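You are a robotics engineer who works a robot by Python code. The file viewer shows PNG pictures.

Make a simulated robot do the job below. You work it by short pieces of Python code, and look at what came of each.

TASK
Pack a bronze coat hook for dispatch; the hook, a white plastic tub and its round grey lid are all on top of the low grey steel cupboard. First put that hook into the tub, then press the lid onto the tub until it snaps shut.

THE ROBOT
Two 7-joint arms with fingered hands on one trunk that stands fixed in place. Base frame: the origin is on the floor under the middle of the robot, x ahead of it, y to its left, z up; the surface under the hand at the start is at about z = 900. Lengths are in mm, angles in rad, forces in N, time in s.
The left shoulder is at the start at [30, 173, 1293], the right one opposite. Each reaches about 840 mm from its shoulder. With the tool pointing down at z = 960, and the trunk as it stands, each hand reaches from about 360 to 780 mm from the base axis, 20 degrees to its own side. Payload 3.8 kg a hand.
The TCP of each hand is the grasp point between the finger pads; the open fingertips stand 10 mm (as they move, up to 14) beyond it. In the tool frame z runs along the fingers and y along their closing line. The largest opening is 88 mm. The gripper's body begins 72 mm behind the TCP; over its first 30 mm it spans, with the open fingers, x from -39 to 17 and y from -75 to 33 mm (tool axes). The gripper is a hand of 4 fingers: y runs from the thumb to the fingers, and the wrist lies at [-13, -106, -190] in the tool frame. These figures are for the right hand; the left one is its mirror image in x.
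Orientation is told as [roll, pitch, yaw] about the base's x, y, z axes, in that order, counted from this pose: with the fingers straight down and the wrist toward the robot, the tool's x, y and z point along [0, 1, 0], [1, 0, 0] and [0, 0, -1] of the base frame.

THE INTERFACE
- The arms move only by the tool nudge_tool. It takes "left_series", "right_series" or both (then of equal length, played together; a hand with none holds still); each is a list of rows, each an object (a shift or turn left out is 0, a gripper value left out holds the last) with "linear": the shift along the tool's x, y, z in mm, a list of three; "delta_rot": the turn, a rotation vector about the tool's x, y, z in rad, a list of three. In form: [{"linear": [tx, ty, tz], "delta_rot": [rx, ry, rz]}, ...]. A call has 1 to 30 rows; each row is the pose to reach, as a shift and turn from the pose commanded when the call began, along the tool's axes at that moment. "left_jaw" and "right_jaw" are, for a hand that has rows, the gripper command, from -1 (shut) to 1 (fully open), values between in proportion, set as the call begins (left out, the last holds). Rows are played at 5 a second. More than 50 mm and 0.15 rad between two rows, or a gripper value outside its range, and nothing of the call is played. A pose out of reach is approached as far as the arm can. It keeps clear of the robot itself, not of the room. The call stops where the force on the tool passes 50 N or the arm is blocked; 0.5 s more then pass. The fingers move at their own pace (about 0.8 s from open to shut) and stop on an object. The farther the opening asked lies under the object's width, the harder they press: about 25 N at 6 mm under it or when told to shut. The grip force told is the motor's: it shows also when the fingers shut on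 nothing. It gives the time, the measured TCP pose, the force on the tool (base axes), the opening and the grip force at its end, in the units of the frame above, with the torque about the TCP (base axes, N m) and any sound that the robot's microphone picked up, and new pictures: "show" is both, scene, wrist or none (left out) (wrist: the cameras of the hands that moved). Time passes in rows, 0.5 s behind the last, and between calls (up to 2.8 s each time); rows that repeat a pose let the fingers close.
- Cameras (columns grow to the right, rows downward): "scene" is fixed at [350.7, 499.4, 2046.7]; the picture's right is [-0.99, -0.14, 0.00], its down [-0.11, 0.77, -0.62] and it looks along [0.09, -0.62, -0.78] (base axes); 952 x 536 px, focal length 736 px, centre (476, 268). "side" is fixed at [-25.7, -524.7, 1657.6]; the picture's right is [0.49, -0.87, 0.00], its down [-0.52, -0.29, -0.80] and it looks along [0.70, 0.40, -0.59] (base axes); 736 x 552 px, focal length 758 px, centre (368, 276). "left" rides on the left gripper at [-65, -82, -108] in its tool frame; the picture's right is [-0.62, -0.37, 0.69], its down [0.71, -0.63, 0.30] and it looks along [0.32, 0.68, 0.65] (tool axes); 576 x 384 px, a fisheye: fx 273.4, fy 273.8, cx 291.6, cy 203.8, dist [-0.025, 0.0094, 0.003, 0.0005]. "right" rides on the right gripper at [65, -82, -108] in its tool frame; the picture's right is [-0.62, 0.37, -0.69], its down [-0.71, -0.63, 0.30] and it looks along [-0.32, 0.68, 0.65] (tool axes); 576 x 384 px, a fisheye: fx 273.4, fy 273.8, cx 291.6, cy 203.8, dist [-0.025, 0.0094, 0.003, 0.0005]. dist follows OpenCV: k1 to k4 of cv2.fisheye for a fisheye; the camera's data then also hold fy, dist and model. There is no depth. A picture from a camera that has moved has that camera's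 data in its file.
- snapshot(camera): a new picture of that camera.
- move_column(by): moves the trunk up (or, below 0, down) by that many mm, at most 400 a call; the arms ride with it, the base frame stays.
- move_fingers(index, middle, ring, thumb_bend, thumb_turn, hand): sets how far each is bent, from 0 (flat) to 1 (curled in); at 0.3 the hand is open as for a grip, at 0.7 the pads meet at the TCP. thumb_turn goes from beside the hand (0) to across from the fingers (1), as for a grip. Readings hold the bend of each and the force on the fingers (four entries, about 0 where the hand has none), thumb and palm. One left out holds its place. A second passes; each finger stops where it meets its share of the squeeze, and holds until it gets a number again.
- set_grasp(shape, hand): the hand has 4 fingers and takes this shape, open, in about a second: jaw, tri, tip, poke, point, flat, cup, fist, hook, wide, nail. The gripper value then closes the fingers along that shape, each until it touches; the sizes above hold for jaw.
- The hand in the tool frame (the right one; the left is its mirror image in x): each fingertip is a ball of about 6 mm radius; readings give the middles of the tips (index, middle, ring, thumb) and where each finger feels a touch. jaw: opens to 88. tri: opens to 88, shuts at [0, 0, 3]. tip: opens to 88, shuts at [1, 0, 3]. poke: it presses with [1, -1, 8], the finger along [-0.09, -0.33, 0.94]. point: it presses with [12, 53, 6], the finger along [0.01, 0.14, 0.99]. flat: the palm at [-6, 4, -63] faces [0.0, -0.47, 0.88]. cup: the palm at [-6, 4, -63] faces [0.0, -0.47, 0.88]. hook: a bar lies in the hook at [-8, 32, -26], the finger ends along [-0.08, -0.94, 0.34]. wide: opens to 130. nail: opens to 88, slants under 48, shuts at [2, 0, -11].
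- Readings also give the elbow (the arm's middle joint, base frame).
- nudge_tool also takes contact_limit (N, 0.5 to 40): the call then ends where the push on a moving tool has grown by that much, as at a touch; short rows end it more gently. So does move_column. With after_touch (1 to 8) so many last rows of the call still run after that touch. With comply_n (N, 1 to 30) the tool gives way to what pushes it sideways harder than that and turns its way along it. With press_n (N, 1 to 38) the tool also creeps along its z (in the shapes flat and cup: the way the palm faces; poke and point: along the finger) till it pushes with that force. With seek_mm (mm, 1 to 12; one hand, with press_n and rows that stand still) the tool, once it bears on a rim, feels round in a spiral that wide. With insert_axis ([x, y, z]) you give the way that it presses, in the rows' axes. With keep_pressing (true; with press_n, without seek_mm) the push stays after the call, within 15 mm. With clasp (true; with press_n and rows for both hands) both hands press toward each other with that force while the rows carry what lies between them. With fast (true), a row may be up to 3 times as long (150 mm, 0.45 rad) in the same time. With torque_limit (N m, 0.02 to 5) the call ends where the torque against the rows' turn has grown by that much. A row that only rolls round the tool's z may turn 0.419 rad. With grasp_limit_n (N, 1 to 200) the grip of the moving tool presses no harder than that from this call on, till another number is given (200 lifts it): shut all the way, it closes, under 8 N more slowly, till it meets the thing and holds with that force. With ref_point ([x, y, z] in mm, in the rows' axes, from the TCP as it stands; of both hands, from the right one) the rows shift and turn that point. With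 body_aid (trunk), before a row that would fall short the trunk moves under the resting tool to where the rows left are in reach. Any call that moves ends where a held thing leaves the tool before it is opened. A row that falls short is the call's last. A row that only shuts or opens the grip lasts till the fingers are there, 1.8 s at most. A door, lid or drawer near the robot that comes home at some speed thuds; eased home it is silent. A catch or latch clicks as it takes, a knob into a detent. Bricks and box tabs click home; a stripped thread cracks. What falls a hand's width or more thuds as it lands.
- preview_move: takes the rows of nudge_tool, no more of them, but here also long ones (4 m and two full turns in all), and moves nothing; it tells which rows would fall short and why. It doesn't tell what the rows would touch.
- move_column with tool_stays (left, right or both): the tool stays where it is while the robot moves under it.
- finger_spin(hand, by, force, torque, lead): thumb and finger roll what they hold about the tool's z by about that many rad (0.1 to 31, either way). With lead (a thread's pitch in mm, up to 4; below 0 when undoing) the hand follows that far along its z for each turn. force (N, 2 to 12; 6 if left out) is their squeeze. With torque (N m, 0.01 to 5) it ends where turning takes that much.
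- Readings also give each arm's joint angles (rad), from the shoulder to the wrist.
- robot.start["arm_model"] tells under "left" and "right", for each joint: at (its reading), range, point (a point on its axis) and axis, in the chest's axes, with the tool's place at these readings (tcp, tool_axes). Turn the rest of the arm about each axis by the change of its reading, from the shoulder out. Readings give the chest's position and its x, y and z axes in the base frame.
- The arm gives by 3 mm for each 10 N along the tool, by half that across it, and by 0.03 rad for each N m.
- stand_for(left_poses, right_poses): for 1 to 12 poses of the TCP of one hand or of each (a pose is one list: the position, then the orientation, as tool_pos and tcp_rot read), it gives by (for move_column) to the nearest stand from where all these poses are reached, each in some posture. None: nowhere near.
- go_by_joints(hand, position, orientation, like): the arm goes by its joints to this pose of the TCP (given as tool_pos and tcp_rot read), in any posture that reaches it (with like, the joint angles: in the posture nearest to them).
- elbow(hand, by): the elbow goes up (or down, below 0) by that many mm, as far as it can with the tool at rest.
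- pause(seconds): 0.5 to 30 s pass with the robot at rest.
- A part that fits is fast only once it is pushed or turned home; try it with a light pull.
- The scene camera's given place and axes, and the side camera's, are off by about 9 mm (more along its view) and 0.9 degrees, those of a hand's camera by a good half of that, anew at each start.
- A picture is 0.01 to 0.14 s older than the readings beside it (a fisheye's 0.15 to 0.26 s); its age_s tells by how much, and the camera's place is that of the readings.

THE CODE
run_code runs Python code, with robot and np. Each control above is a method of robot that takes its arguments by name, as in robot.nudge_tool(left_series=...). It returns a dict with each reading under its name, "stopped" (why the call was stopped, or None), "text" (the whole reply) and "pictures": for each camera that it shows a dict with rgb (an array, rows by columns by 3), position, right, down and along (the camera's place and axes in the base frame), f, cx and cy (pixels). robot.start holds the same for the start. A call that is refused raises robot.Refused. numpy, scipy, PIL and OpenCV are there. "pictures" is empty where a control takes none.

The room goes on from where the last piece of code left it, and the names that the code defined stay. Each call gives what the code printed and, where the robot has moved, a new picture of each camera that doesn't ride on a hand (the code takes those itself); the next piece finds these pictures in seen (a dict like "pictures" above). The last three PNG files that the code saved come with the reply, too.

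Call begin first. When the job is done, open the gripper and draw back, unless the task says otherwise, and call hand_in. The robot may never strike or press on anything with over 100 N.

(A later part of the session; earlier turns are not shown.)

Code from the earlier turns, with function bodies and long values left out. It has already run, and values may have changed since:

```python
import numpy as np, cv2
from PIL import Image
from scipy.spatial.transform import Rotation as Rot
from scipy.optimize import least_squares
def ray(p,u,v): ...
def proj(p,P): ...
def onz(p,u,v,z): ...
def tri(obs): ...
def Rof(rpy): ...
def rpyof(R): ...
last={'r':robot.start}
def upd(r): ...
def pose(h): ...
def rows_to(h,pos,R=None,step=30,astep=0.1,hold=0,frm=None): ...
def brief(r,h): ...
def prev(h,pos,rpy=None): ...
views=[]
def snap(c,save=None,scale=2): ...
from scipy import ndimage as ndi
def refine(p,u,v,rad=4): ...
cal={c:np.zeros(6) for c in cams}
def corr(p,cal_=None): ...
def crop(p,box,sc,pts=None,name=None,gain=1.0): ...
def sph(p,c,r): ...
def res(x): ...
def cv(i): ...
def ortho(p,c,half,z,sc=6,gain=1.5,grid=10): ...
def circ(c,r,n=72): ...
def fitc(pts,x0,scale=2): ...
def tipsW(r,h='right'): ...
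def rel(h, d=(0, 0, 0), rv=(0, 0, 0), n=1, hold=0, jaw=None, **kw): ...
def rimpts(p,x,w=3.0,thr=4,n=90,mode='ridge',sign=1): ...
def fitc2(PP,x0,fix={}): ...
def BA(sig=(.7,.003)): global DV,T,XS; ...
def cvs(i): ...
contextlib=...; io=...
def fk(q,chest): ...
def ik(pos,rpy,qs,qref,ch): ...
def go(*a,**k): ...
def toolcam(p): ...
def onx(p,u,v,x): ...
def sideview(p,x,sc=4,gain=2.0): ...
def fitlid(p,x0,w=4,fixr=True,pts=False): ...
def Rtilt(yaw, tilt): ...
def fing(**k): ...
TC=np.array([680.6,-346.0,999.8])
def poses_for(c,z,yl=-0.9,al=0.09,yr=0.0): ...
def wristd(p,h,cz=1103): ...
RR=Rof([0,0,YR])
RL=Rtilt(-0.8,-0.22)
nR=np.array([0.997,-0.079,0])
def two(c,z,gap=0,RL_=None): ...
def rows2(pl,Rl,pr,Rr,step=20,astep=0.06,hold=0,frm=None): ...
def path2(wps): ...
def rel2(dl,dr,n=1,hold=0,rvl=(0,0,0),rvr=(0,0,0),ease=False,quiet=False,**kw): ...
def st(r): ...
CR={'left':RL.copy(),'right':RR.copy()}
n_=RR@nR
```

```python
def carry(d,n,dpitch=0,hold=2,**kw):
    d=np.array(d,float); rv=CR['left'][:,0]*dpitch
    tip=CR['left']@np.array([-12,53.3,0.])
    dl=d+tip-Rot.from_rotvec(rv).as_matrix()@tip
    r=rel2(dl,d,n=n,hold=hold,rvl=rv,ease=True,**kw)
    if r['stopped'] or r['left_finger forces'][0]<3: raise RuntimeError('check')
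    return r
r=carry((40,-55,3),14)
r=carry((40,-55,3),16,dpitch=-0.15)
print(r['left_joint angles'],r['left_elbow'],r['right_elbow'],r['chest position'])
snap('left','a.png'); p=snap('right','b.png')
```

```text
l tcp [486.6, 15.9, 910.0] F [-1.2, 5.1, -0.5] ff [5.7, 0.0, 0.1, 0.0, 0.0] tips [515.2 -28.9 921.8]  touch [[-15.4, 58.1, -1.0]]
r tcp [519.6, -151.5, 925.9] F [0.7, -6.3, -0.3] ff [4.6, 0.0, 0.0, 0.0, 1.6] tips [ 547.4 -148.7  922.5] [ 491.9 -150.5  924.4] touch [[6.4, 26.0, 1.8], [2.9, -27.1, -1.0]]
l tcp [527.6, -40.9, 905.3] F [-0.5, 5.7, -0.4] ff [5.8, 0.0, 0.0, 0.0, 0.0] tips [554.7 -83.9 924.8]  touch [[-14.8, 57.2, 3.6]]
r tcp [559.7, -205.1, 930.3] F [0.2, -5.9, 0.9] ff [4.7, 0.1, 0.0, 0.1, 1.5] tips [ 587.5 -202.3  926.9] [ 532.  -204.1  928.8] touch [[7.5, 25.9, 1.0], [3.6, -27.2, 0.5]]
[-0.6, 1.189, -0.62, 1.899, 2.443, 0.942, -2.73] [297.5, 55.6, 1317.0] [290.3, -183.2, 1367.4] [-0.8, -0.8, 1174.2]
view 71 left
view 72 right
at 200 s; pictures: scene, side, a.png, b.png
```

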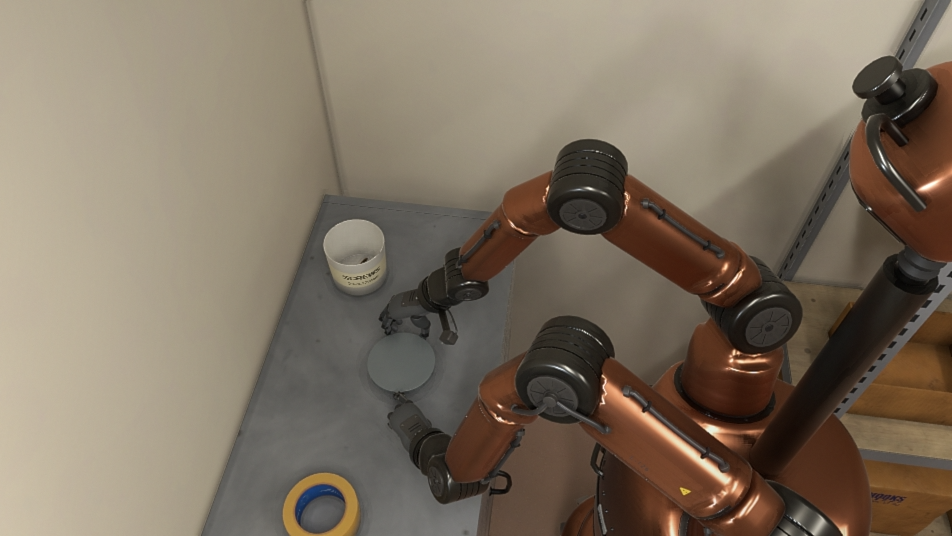

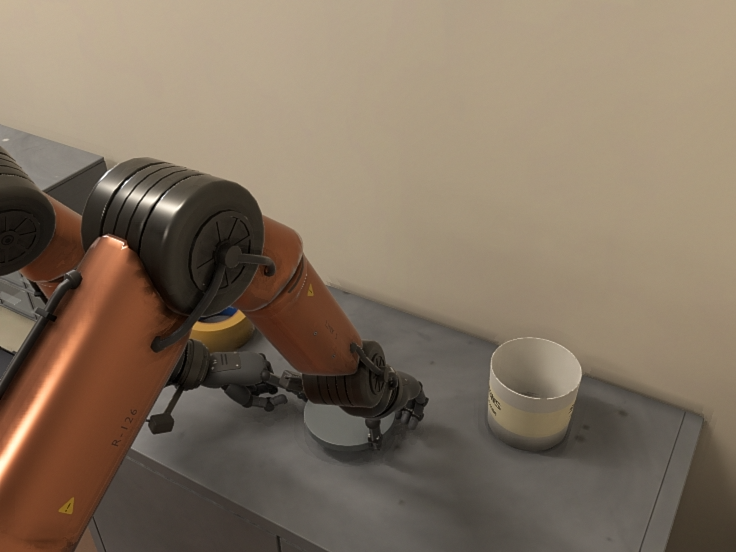

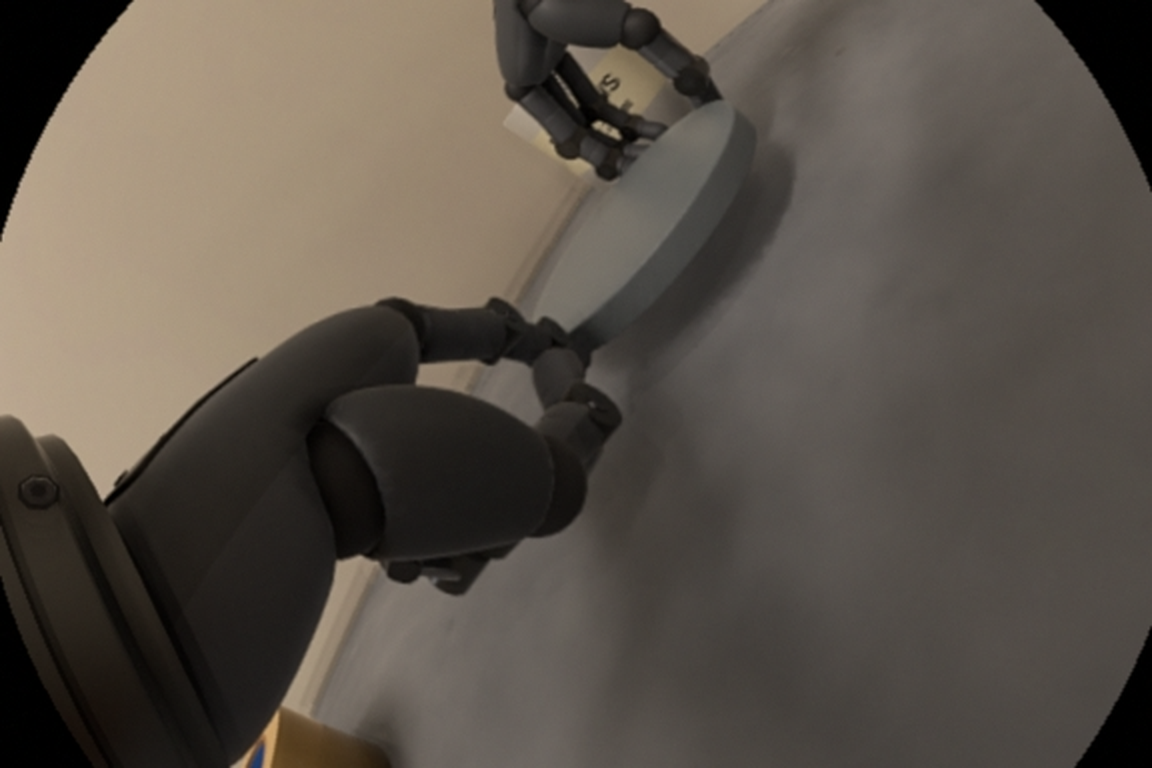

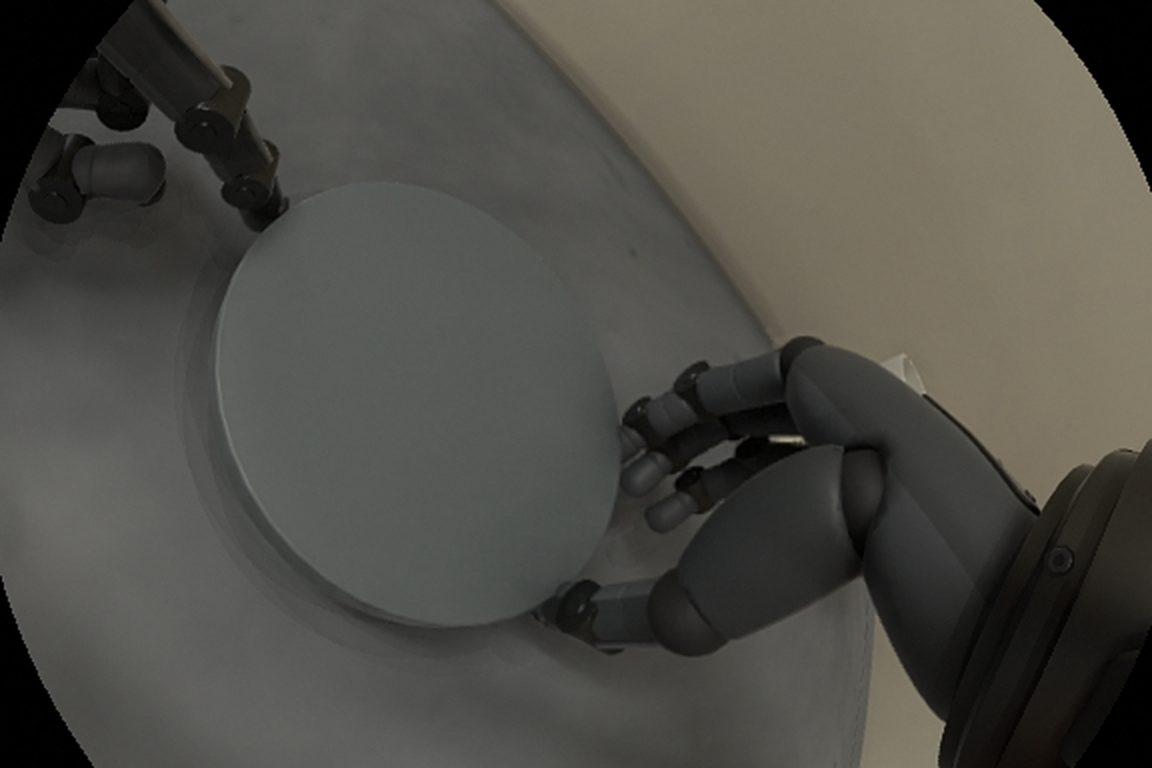

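```python
def prev2(ds):
    a={h+'_series':[{'linear':(CR[h].T@np.array(d,float)).tolist()} for d in ds] for h in CR}
    print(robot.preview_move(**a)['text'].split('\n')[0])
ds=[(0,0,30),(0,0,60),(0,0,100)]+[(125*k/8,-200*k/8,100) for k in range(1,9)]+[(130,-205,90),(125,-200,70)]
prev2(ds)
r=carry((0,0,50),14); print(r['left_joint angles'],r['right_joint angles'])
r=carry((0,0,50),14); print(r['left_joint angles'],r['right_joint angles'])
snap('left','a.png'); p=snap('right','b.png')
```

```text
every row is in reach
l tcp [528.7, -39.8, 956.3] F [-2.3, 5.4, -0.7] ff [5.5, 0.1, 0.0, 0.0, 0.0] tips [555.7 -82.9 975.9]  touch [[-14.4, 57.2, 3.5]]
r tcp [560.2, -205.0, 980.1] F [1.5, -6.1, 0.7] ff [4.4, 0.1, 0.0, 0.0, 1.6] tips [ 588.  -202.2  976.7] [ 532.5 -204.   978.6] touch [[7.2, 26.3, 1.3], [3.0, -27.0, 0.5]]
[-0.656, 1.051, -0.649, 1.953, 2.365, 0.873, -2.669] [-0.332, 0.735, -0.553, 1.88, -0.353, -0.087, 0.328]
l tcp [528.5, -40.1, 1004.6] F [-0.5, 6.4, -0.1] ff [5.8, 0.0, 0.0, 0.0, 0.1] tips [ 554.2  -82.4 1024.8]  touch [[-16.7, 58.1, 3.5]]
r tcp [560.3, -205.0, 1027.6] F [0.2, -6.0, 0.1] ff [4.6, 0.0, 0.1, 0.0, 1.7] tips [ 588.1 -202.2 1024.2] [ 532.6 -204.  1026.1] touch [[6.7, 26.2, 0.8], [2.0, -26.9, 0.1]]
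[-0.707, 0.918, -0.672, 1.979, 2.265, 0.785, -2.585] [-0.374, 0.62, -0.55, 1.871, -0.361, 0.044, 0.312]
view 73 left
view 74 right
at 207 s; pictures: scene, side, a.png, b.png
```

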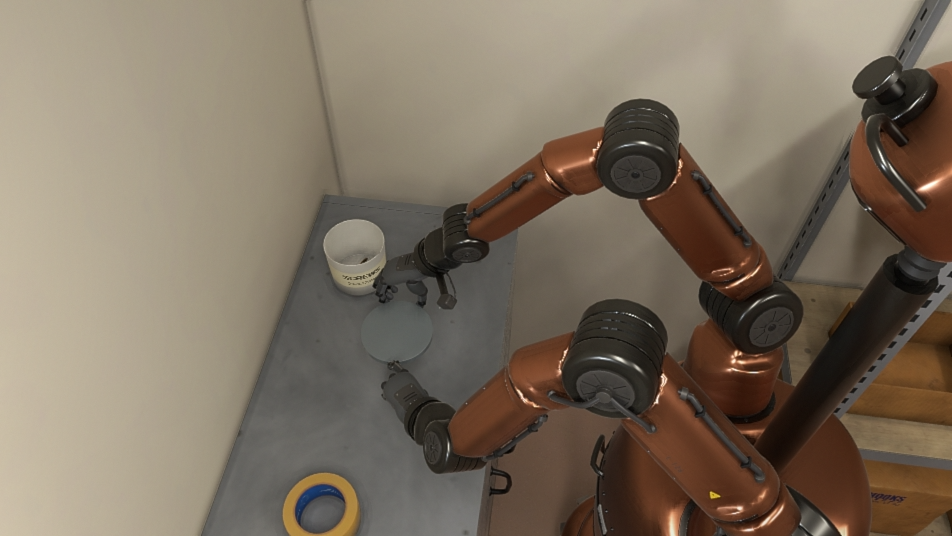

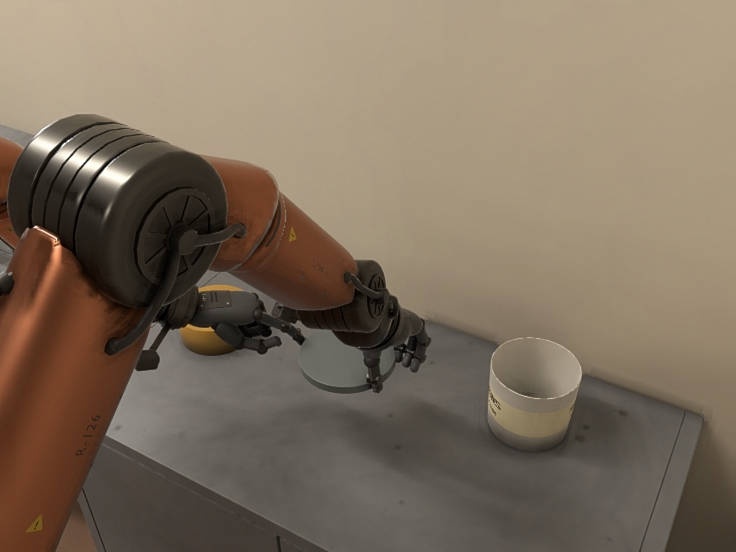

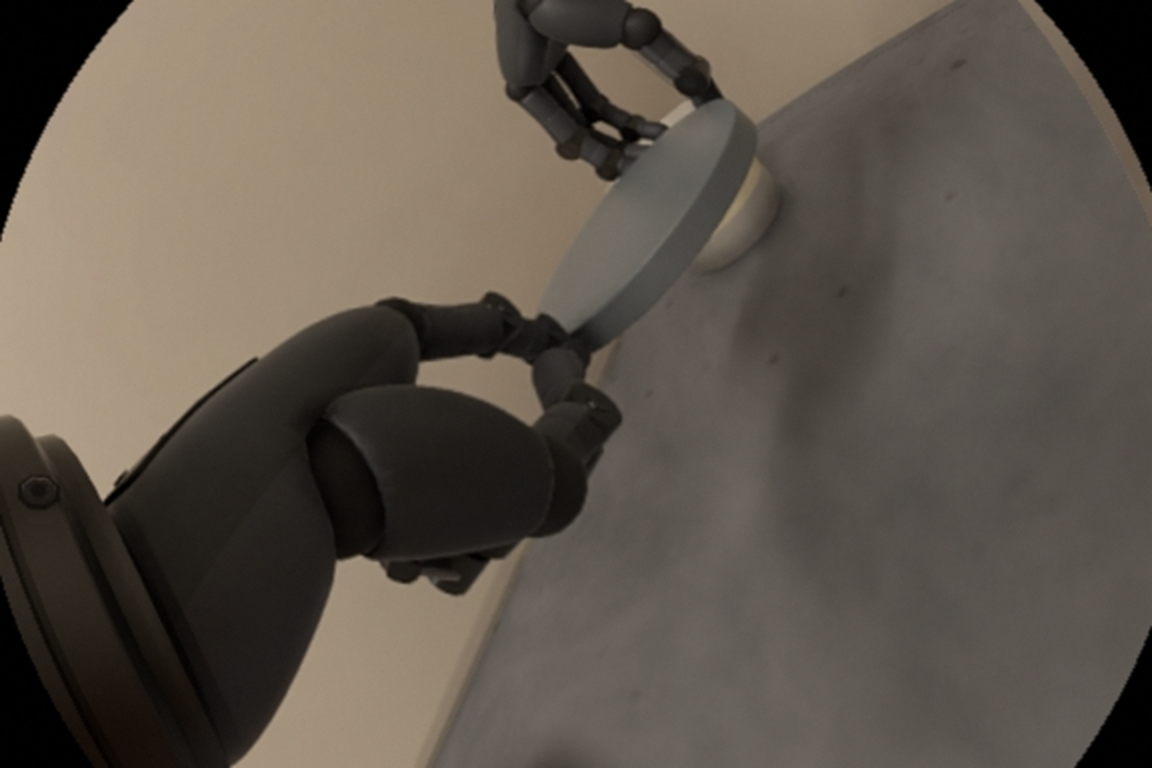

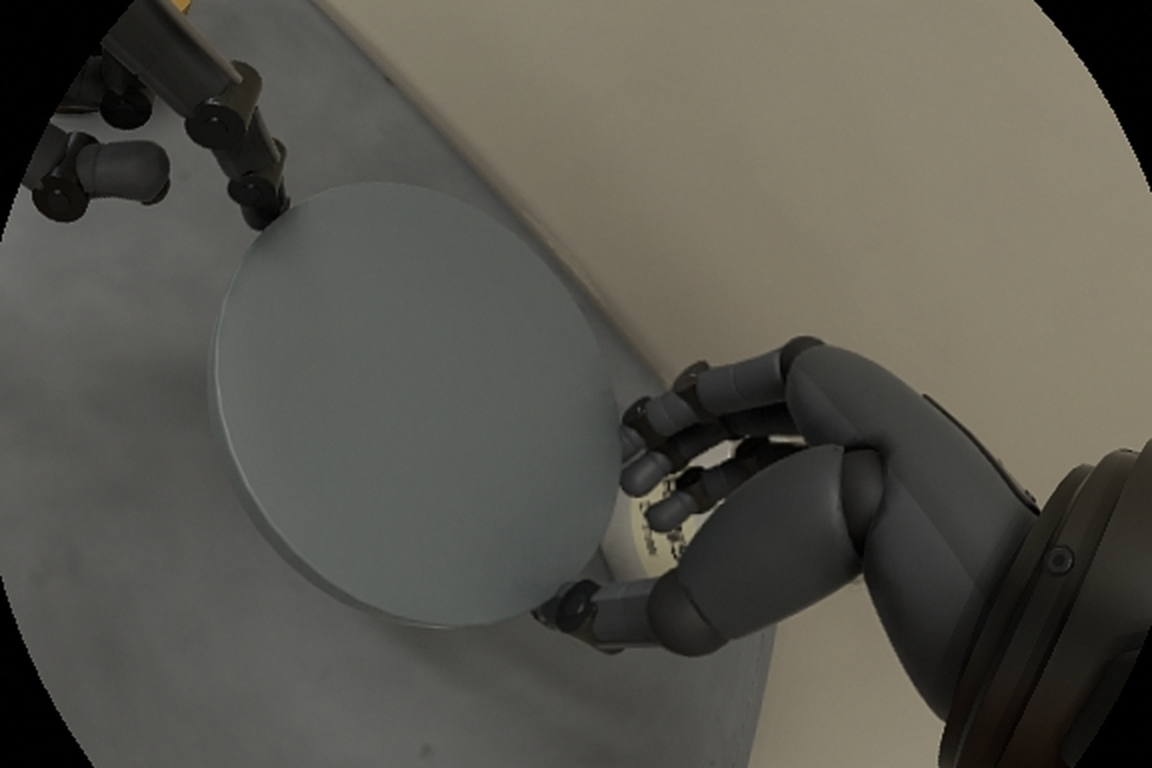

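```python
for k in range(3):
    r=carry((41,-66.3,0),22); print(r['left_joint angles'],r['right_joint angles'],r['chest position'])
snap('left','a.png'); p=snap('right','b.png'); snap('scene'); snap('side');
```

```text
l tcp [570.2, -107.1, 1006.1] F [-0.3, 5.2, -0.1] ff [5.5, 0.1, 0.1, 0.0, 0.1] tips [ 597.3 -149.2 1024.6]  touch [[-15.5, 57.5, 4.9]]
r tcp [600.9, -272.5, 1029.6] F [0.8, -5.8, -0.1] ff [4.4, 0.0, 0.1, 0.1, 1.5] tips [ 628.7 -269.6 1026.2] [ 573.2 -271.6 1028.1] touch [[6.1, 25.8, 0.9], [3.1, -27.0, 0.9]]
[-0.73, 1.038, -0.599, 1.723, 2.26, 0.63, -2.438] [0.002, 0.637, -0.248, 1.635, -0.386, 0.176, 0.141] [-0.7, -0.9, 1174.2]
l tcp [611.8, -174.3, 1006.3] F [-1.4, 4.4, -0.3] ff [4.2, 0.0, 0.0, 0.0, 0.0] tips [ 638.2 -216.3 1024.8]  touch [[-15.2, 56.5, 1.5]]
r tcp [640.1, -337.5, 1029.5] F [1.3, -3.8, -0.8] ff [3.4, 0.1, 0.0, 0.0, 1.3] tips [ 667.9 -334.7 1026.2] [ 612.4 -336.6 1027.9] touch [[7.6, 26.1, 1.1], [2.7, -27.6, 0.0]]
[-0.691, 1.166, -0.489, 1.396, 2.115, 0.44, -2.229] [0.269, 0.745, -0.016, 1.323, -0.342, 0.356, -0.068] [0.6, -0.5, 1173.3]
l tcp [653.9, -239.7, 1006.6] F [-0.9, 5.4, 0.1] ff [5.5, 0.1, 0.1, 0.1, 0.0] tips [ 680.3 -283.7 1026. ]  touch [[-14.5, 56.5, 4.6]]
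r tcp [681.8, -403.9, 1032.5] F [0.4, -4.2, 0.4] ff [4.6, 0.0, 0.0, 0.1, 1.3] tips [ 709.6 -401.2 1029.1] [ 654.1 -402.8 1031. ] touch [[8.0, 25.5, -0.7], [4.4, -26.8, -1.2]]
[-0.663, 1.393, -0.476, 0.911, 1.546, 0.328, -1.541] [0.414, 0.956, 0.129, 0.841, -0.286, 0.614, -0.276] [0.7, -0.5, 1173.3]
view 75 left
view 76 right
view 77 scene
view 78 side
at 222 s; pictures: scene, side, a.png, b.png
```

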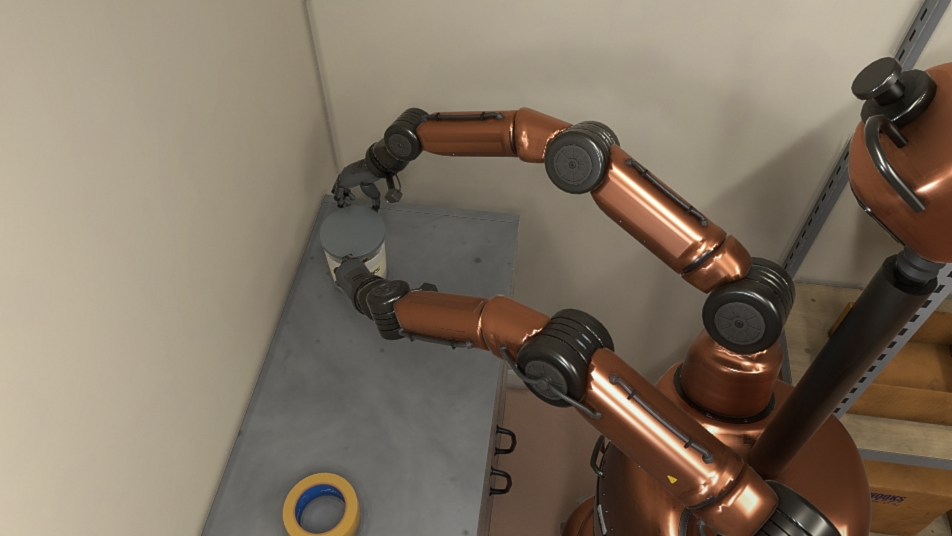

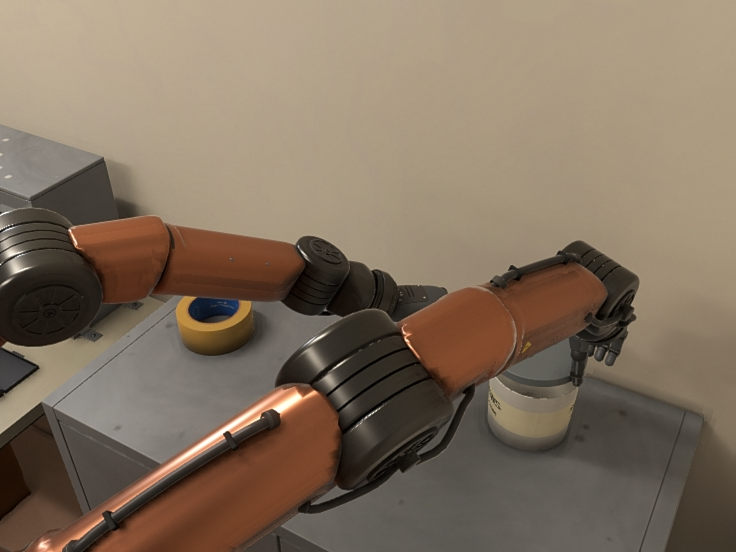

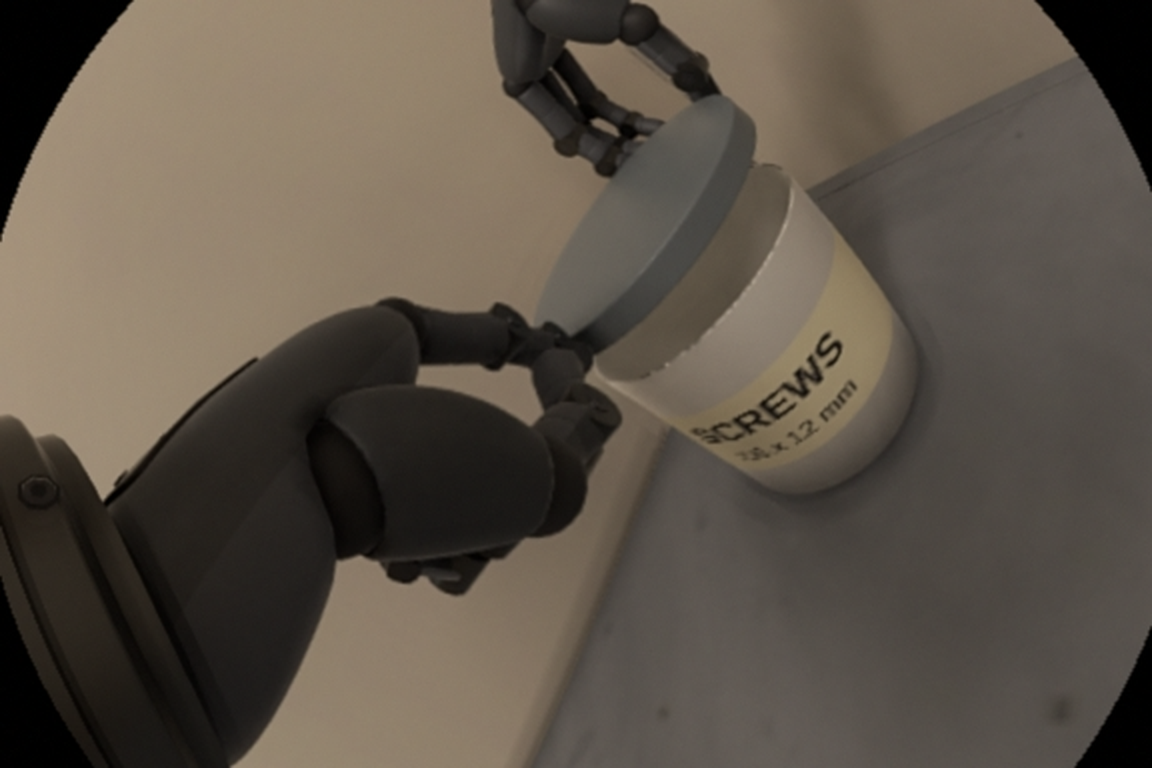

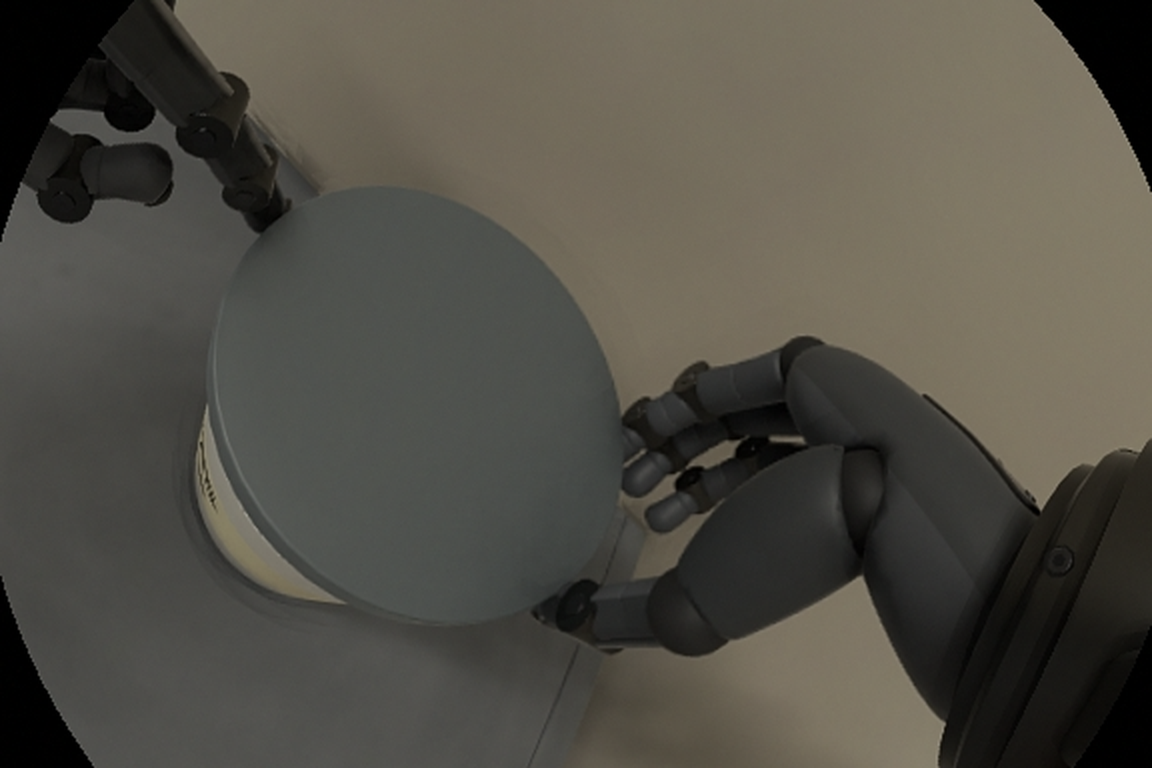

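```python
def lidcirc(x,dz=0,r=59.1,n=120):
    # x: cx,cy,cz(top), slope in x, slope in y
    nrm=np.array([-x[3],-x[4],1.]); nrm/=np.linalg.norm(nrm); a=np.array([1,0,x[3]]); a/=np.linalg.norm(a); b=np.cross(nrm,a)
    t=np.linspace(0,2*np.pi,n,endpoint=False)
    return np.array(x[:3])+nrm*dz+r*(np.outer(np.cos(t),a)+np.outer(np.sin(t),b))
def edges(q,C,sel,w=3,thr=2.0,kind='color',sign=None):
    im=q['rgb'].astype(float); ch=[ndi.gaussian_filter(im[...,k],0.6) for k in range(3)]
    uv=proj(q,C); tg=np.roll(uv,-1,0)-np.roll(uv,1,0); tg/=np.linalg.norm(tg,axis=1)[:,None]
    nr=np.stack([tg[:,1],-tg[:,0]],1); nr*=np.sign(((uv-uv.mean(0))*nr).sum(1))[:,None]
    ss=np.arange(-w-2,w+2.01,.25); out=[]
    for i in np.where(sel)[0]:
        a,t,nn=uv[i],tg[i],nr[i]
        pr=np.array([np.mean([ndi.map_coordinates(c,[a[1]+ss*nn[1]+k*t[1],a[0]+ss*nn[0]+k*t[0]],order=1) for k in(-1.5,-.5,.5,1.5)],0) for c in ch])
        if kind=='ridge':
            g=pr.mean(0); sc=g[8:-8]-np.maximum(g[:-16],g[16:])
        elif sign is None:
            d=pr[:,5:-11]-pr[:,11:-5]; sc=np.sqrt((d**2).mean(0)+4*(d[0]-d[2])**2)
        else:
            g=pr.mean(0); sc=sign*(g[5:-11]-g[11:-5])
        j=sc.argmax()
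        if sc[j]>thr and 0<j<len(sc)-1: out.append(a+ss[8+j]*nn)
    return np.array(out).reshape(-1,2)
def plane_res(q,uv,x,dz,r):
    if len(uv)==0: return np.zeros(0)
    from scipy.spatial import cKDTree
    P_=proj(q,lidcirc(x,dz,r,360)); _,j=cKDTree(P_).query(uv)
    t=P_[(j+1)%360]-P_[j-1]; t/=np.linalg.norm(t,axis=1)[:,None]
    return (uv-P_[j])[:,0]*t[:,1]-(uv-P_[j])[:,1]*t[:,0]
ql,qr,qs,qd=corr(views[75]),corr(views[76]),cvs(77),cvs(78)
xl=np.array([680,-346,1032,0,0.]); xt=np.r_[TC,0,0]
crop(ql,(250,30,480,260),5,[(proj(ql,lidcirc(xl,n=72)),(0,255,0)),(proj(ql,lidcirc(xl,-11.4,n=72)),(0,255,255)),(proj(ql,lidcirc(xt,0,54.75,n=72)),(255,0,0))],'a.png',1.7)
crop(qr,(80,80,330,330),4,[(proj(qr,lidcirc(xl,n=72)),(0,255,0)),(proj(qr,lidcirc(xl,-11.4,n=72)),(0,255,255))],'b.png',1.9)
a=crop(qs,(305,190,405,300),6,[(proj(qs,lidcirc(xl,n=72)),(0,255,0))],None,1.4)
b=crop(qd,(480,310,600,420),6,[(proj(qd,lidcirc(xl,n=72)),(0,255,0)),(proj(qd,lidcirc(xl,-11.4,n=72)),(0,255,255)),(proj(qd,lidcirc(xt,0,54.75,n=72)),(255,0,0))],None,1.5)
Image.fromarray(np.hstack([a,b])).save('c.png')
```

```text
at 222 s; pictures: a.png, b.png, c.png
```

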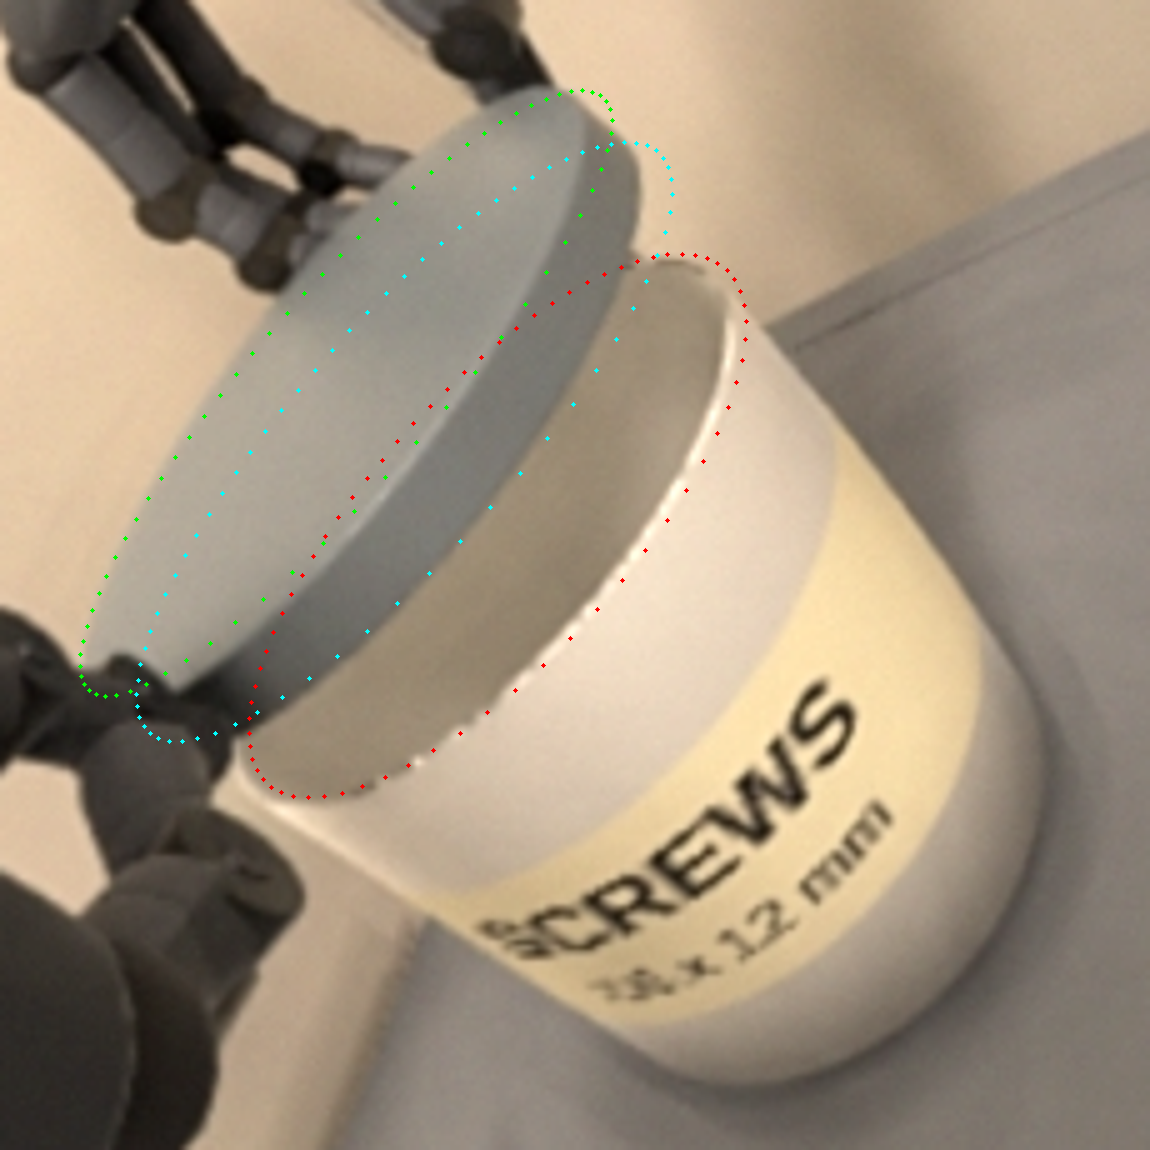

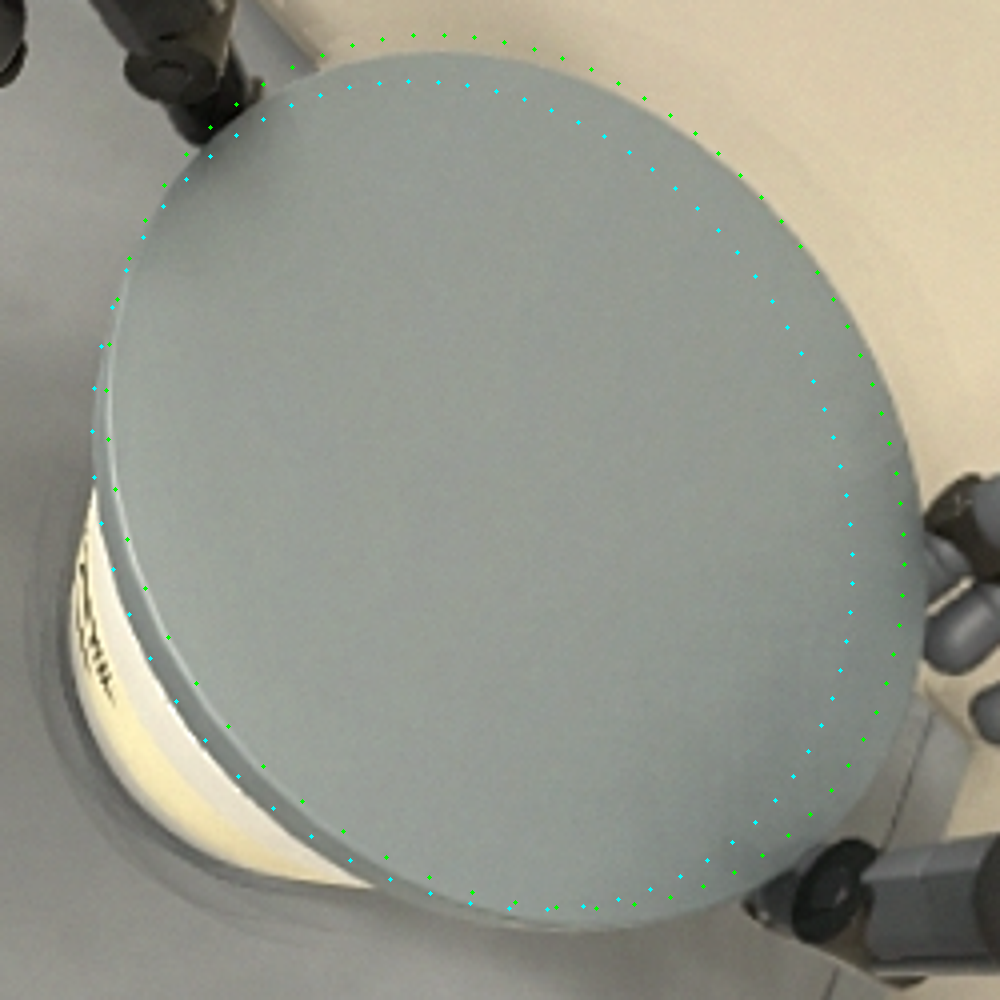

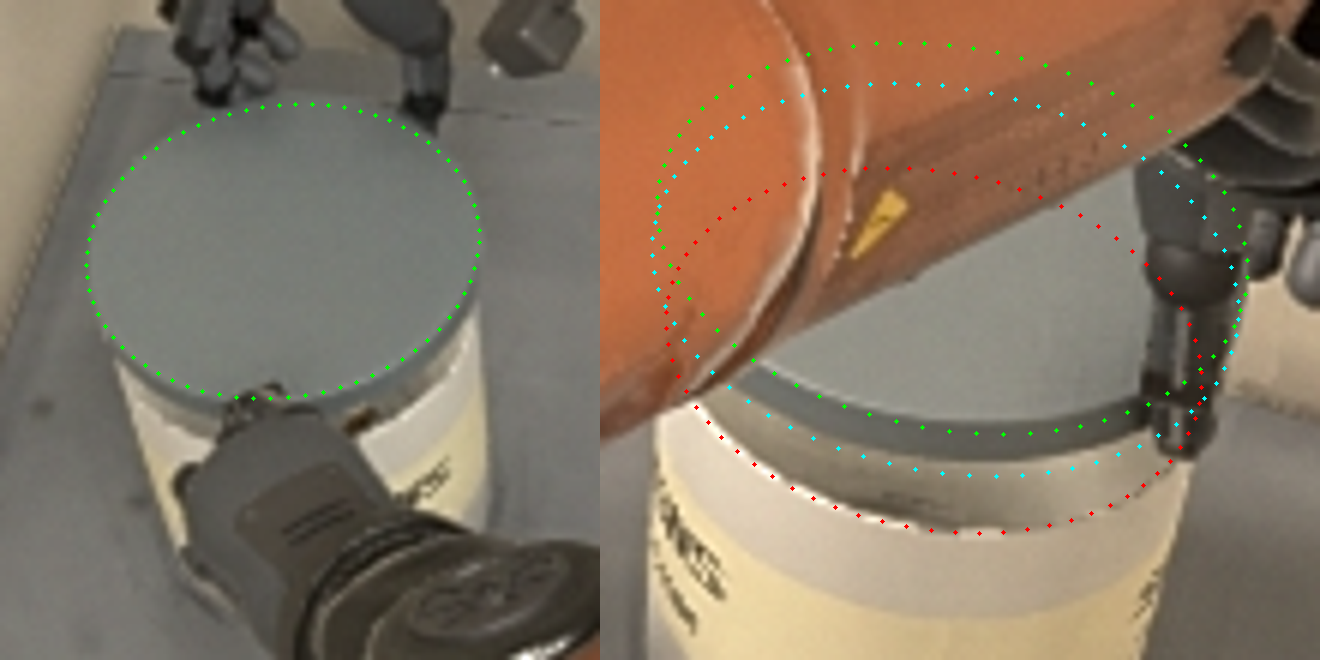

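```python
def unc(pts,box,sc): return np.array([((u+.5)/sc-.5+box[0],(v+.5)/sc-.5+box[1]) for u,v in pts])
S={'Lt':unc([(540,86),(450,128),(380,190),(280,300),(190,435),(115,570),(85,660),(220,662),(330,560),(430,440),(520,305),(570,200),(585,125)],(250,30),5),
'Lb':unc([(640,190),(625,275),(570,380),(490,490),(400,590),(300,685),(250,725)],(250,30),5),
'Lr':unc([(690,265),(728,320),(700,440),(610,590),(500,700),(400,775),(310,797),(245,760)],(250,30),5),
'Rt':unc([(440,51),(600,85),(760,195),(880,380),(922,520),(915,690),(850,815),(700,905),(560,930),(400,882),(250,760),(140,575),(108,400),(130,270),(300,78)],(80,80),4),
'Dt':unc([(160,360),(250,400),(390,424),(500,412)],(480,310),6),'Db':unc([(140,385),(250,437),(390,461),(500,447)],(480,310),6),'St':np.zeros((0,2))}
def solve(S,V,x0):
    pl_,pr_,qs,qd=V
    def cams_(z): return corr(pl_,{'left':cal['left']+z[5:11]}),corr(pr_,{'right':cal['right']+z[11:17]})
    def f(z):
        a,b=cams_(z); x=z[:5]; r_,h_=z[17],z[18]
        wt=lambda k,n0: min(1,np.sqrt(n0/max(len(S[k]),1)))
        o=[plane_res(a,S['Lt'],x,0,r_)/.5*wt('Lt',15),plane_res(a,S['Lb'],x,-h_,r_)/.4*wt('Lb',10),plane_res(a,S['Lr'],xt,0,54.75)/.4*wt('Lr',12),plane_res(b,S['Rt'],x,0,r_)/.5*wt('Rt',20),
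           plane_res(qd,S['Dt'],x,0,r_)/.5*wt('Dt',5),plane_res(qd,S['Db'],x,-h_,r_)/.5*wt('Db',5),plane_res(qs,S['St'],x,0,r_)/.6*wt('St',8)]
        sg=np.array([1.2]*3+[.005]*3)
        return np.concatenate(o+[z[5:11]/sg,z[11:17]/sg,[(r_-59.1)/.4,(h_-11.4)/.6]])
    s=least_squares(f,x0,loss='soft_l1',x_scale=[1,1,1,.01,.01]+[1,1,1,.005,.005,.005]*2+[1,1])
    cov=np.linalg.inv(s.jac.T@s.jac)
    print('lid',s.x[:5].round(3),'+-',np.sqrt(np.diag(cov))[:5].round(3),'r,h',s.x[17:].round(2),'rms',np.sqrt(np.mean(s.fun**2)).round(2)); print('  dL',s.x[5:11].round(3),'dR',s.x[11:17].round(3))
    return s.x,cams_(s.x)
V=(views[75],views[76],qs,qd)
z,(a_,b_)=solve(S,V,np.r_[xl,np.zeros(12),59.1,11.4])
def auto(z,a_,b_,V,w=2.0,rim=True):
    x=z[:5]; r_,h_=z[17:]; qs,qd=V[2:]; ang=np.degrees(np.linspace(0,2*np.pi,120,endpoint=False))
    def rel_(q): 
        d=q['position']-x[:3]; return (ang-np.degrees(np.arctan2(d[1],d[0]))+180)%360-180
    near=lambda a0,wd: np.abs((ang-a0+180)%360-180)<wd
    S={}
    al=rel_(a_)
    S['Lt']=edges(a_,lidcirc(x,0,r_),~near(78,32),w)
    S['Lb']=edges(a_,lidcirc(x,-h_,r_),(np.abs(al)<75)&~near(85,22),w)
    S['Lr']=edges(a_,lidcirc(xt,0,54.75),(np.abs(al)<62),w+.5) if rim else np.zeros((0,2))
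    S['Rt']=edges(b_,lidcirc(x,0,r_),~near(90,10)&~near(240,10)&~near(297,10),w)
    ad=rel_(qd)
    S['Dt']=edges(qd,lidcirc(x,0,r_),(ad>-35)&(ad<35),w*.6)
    S['Db']=edges(qd,lidcirc(x,-h_,r_),(ad>-35)&(ad<35),w*.6)
    S['St']=edges(qs,lidcirc(x,0,r_),~near(90,25)&~near(240,12)&~near(297,12),w*.6,thr=2.5)
    return S
def show(z,a_,b_,V,S):
    x=z[:5]; r_,h_=z[17:]
    crop(a_,(250,30,480,260),5,[(proj(a_,lidcirc(x,0,r_,72)),(0,255,0)),(proj(a_,lidcirc(x,-h_,r_,72)),(0,255,255)),(proj(a_,lidcirc(xt,0,54.75,n=72)),(255,0,0)),(np.vstack([S['Lt'],S['Lb'],S['Lr']]),(0,0,255))],'a.png',1.7)
    qs,qd=V[2:]
    a=crop(qs,(305,190,405,300),6,[(proj(qs,lidcirc(x,0,r_,72)),(0,255,0))],None,1.4)
    b=crop(qd,(480,310,600,420),6,[(proj(qd,lidcirc(x,0,r_,72)),(0,255,0)),(proj(qd,lidcirc(x,-h_,r_,72)),(0,255,255)),(proj(qd,lidcirc(xt,0,54.75,n=72)),(255,0,0))],None,1.5)
    Image.fromarray(np.hstack([a,b])).save('c.png')
S2=auto(z,a_,b_,V); print({k:len(v) for k,v in S2.items()})
z,(a_,b_)=solve(S2,V,z); show(z,a_,b_,V,S2)
```

```text
lid [ 680.661 -346.859 1032.357   -0.017   -0.052] +- [0.705 0.588 0.337 0.005 0.005] r,h [59.54  9.71] rms 1.27
  dL [-0.107 -0.769 -2.796 -0.     0.004  0.006] dR [-0.9   -1.347  1.35   0.     0.002 -0.003]
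{'Lt': 94, 'Lb': 34, 'Lr': 41, 'Rt': 99, 'Dt': 23, 'Db': 24, 'St': 83}
lid [ 679.634 -346.053 1032.339   -0.013   -0.065] +- [0.453 0.508 0.437 0.005 0.004] r,h [59.26 10.22] rms 0.4
  dL [ 1.287 -0.289 -2.343  0.004  0.004  0.002] dR [-1.37  -1.157  0.886 -0.     0.001 -0.005]
at 222 s; pictures: a.png, c.png
```

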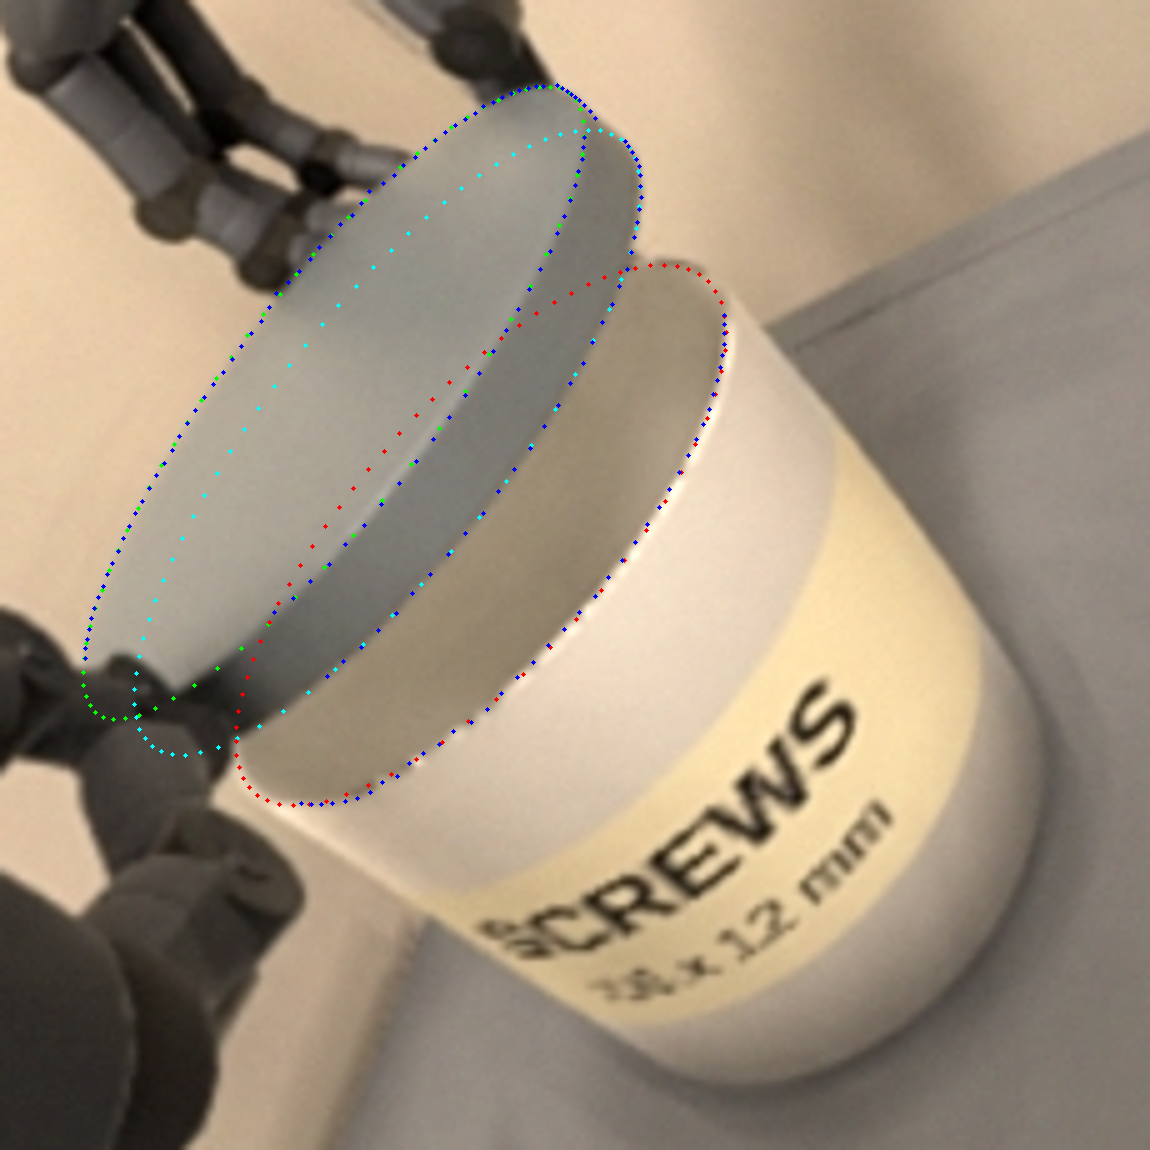

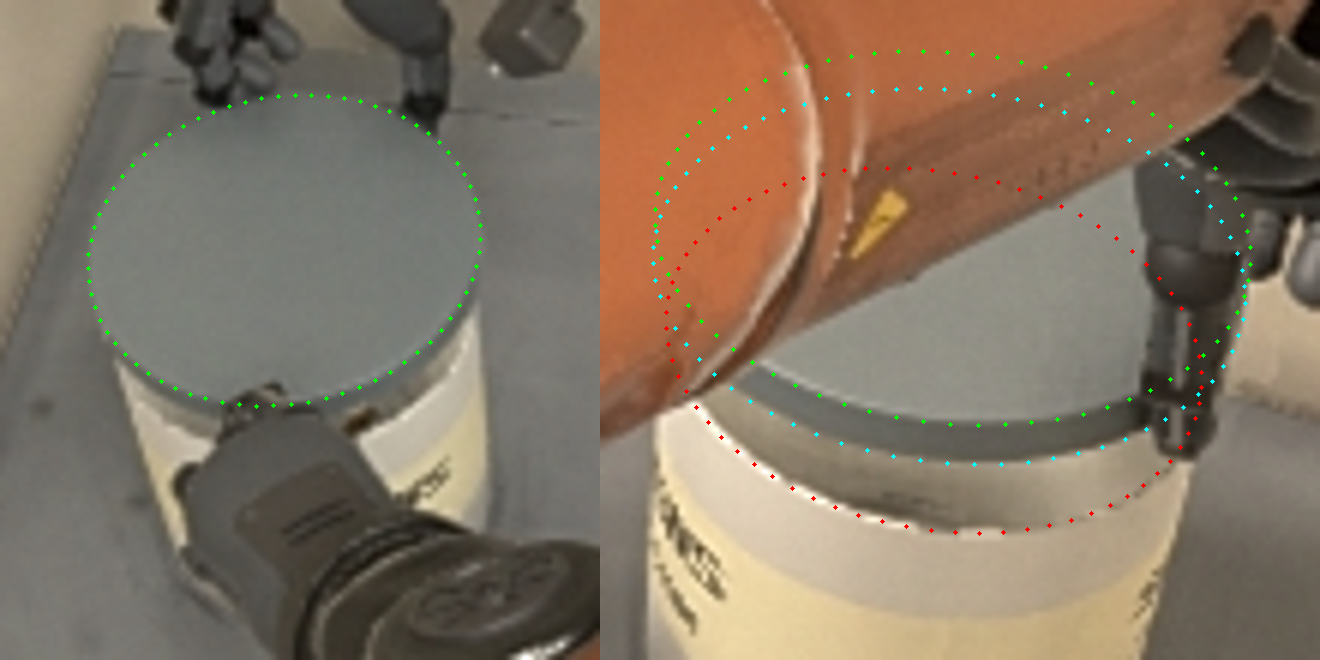

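```python
r=rel2((1,0,-11),(1,0,-18.5),n=14,hold=3,rvr=(0,-0.012,0),ease=True)
def look(xg,rim=True,w0=3.5):
    global z,a_,b_,V,S2
    i=len(views)
    with contextlib.redirect_stdout(io.StringIO()):
        for c in('left','right','scene','side'): snap(c)
    V=(views[i],views[i+1],cvs(i+2),cvs(i+3))
    z=z.copy(); z[:5]=xg
    a_,b_=corr(V[0],{'left':cal['left']+z[5:11]}),corr(V[1],{'right':cal['right']+z[11:17]})
    for w in (w0,2.5,2):
        S2=auto(z,a_,b_,V,w,rim)
        if w==2: z,(a_,b_)=solve(S2,V,z)
        else:
            with contextlib.redirect_stdout(io.StringIO()): z,(a_,b_)=solve(S2,V,z)
    print({k:len(v) for k,v in S2.items()},'offset',(z[:2]-TC[:2]).round(2),'gap',(z[2]-z[18]-TC[2]).round(1)); show(z,a_,b_,V,S2)
look([680.6,-346,1017.5,0,0])
```

```text
l tcp [654.3, -238.7, 996.7] F [-0.5, 5.5, 0.1] ff [6.2, 0.1, 0.0, 0.1, 0.0] tips [ 681.3 -282.2 1015.1]  touch [[-14.8, 58.2, 4.0]]
r tcp [682.7, -405.4, 1012.2] F [0.4, -6.6, 0.3] ff [5.2, 0.0, 0.1, 0.1, 1.4] tips [ 710.6 -402.8 1009.2] [ 655.1 -404.2 1010.3] touch [[8.0, 27.6, -1.1], [3.4, -27.0, -1.8]]
lid [ 680.992 -346.661 1017.49    -0.005    0.014] +- [0.442 0.5   0.36  0.005 0.005] r,h [59.02 10.19] rms 0.43
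  dL [ 1.187 -0.413 -0.262  0.007 -0.003  0.004] dR [-1.497 -0.207  1.575 -0.     0.005 -0.004]
{'Lt': 95, 'Lb': 36, 'Lr': 41, 'Rt': 97, 'Dt': 24, 'Db': 14, 'St': 73} offset [ 0.39 -0.66] gap 7.5
at 226 s; pictures: scene, side, a.png, c.png
```

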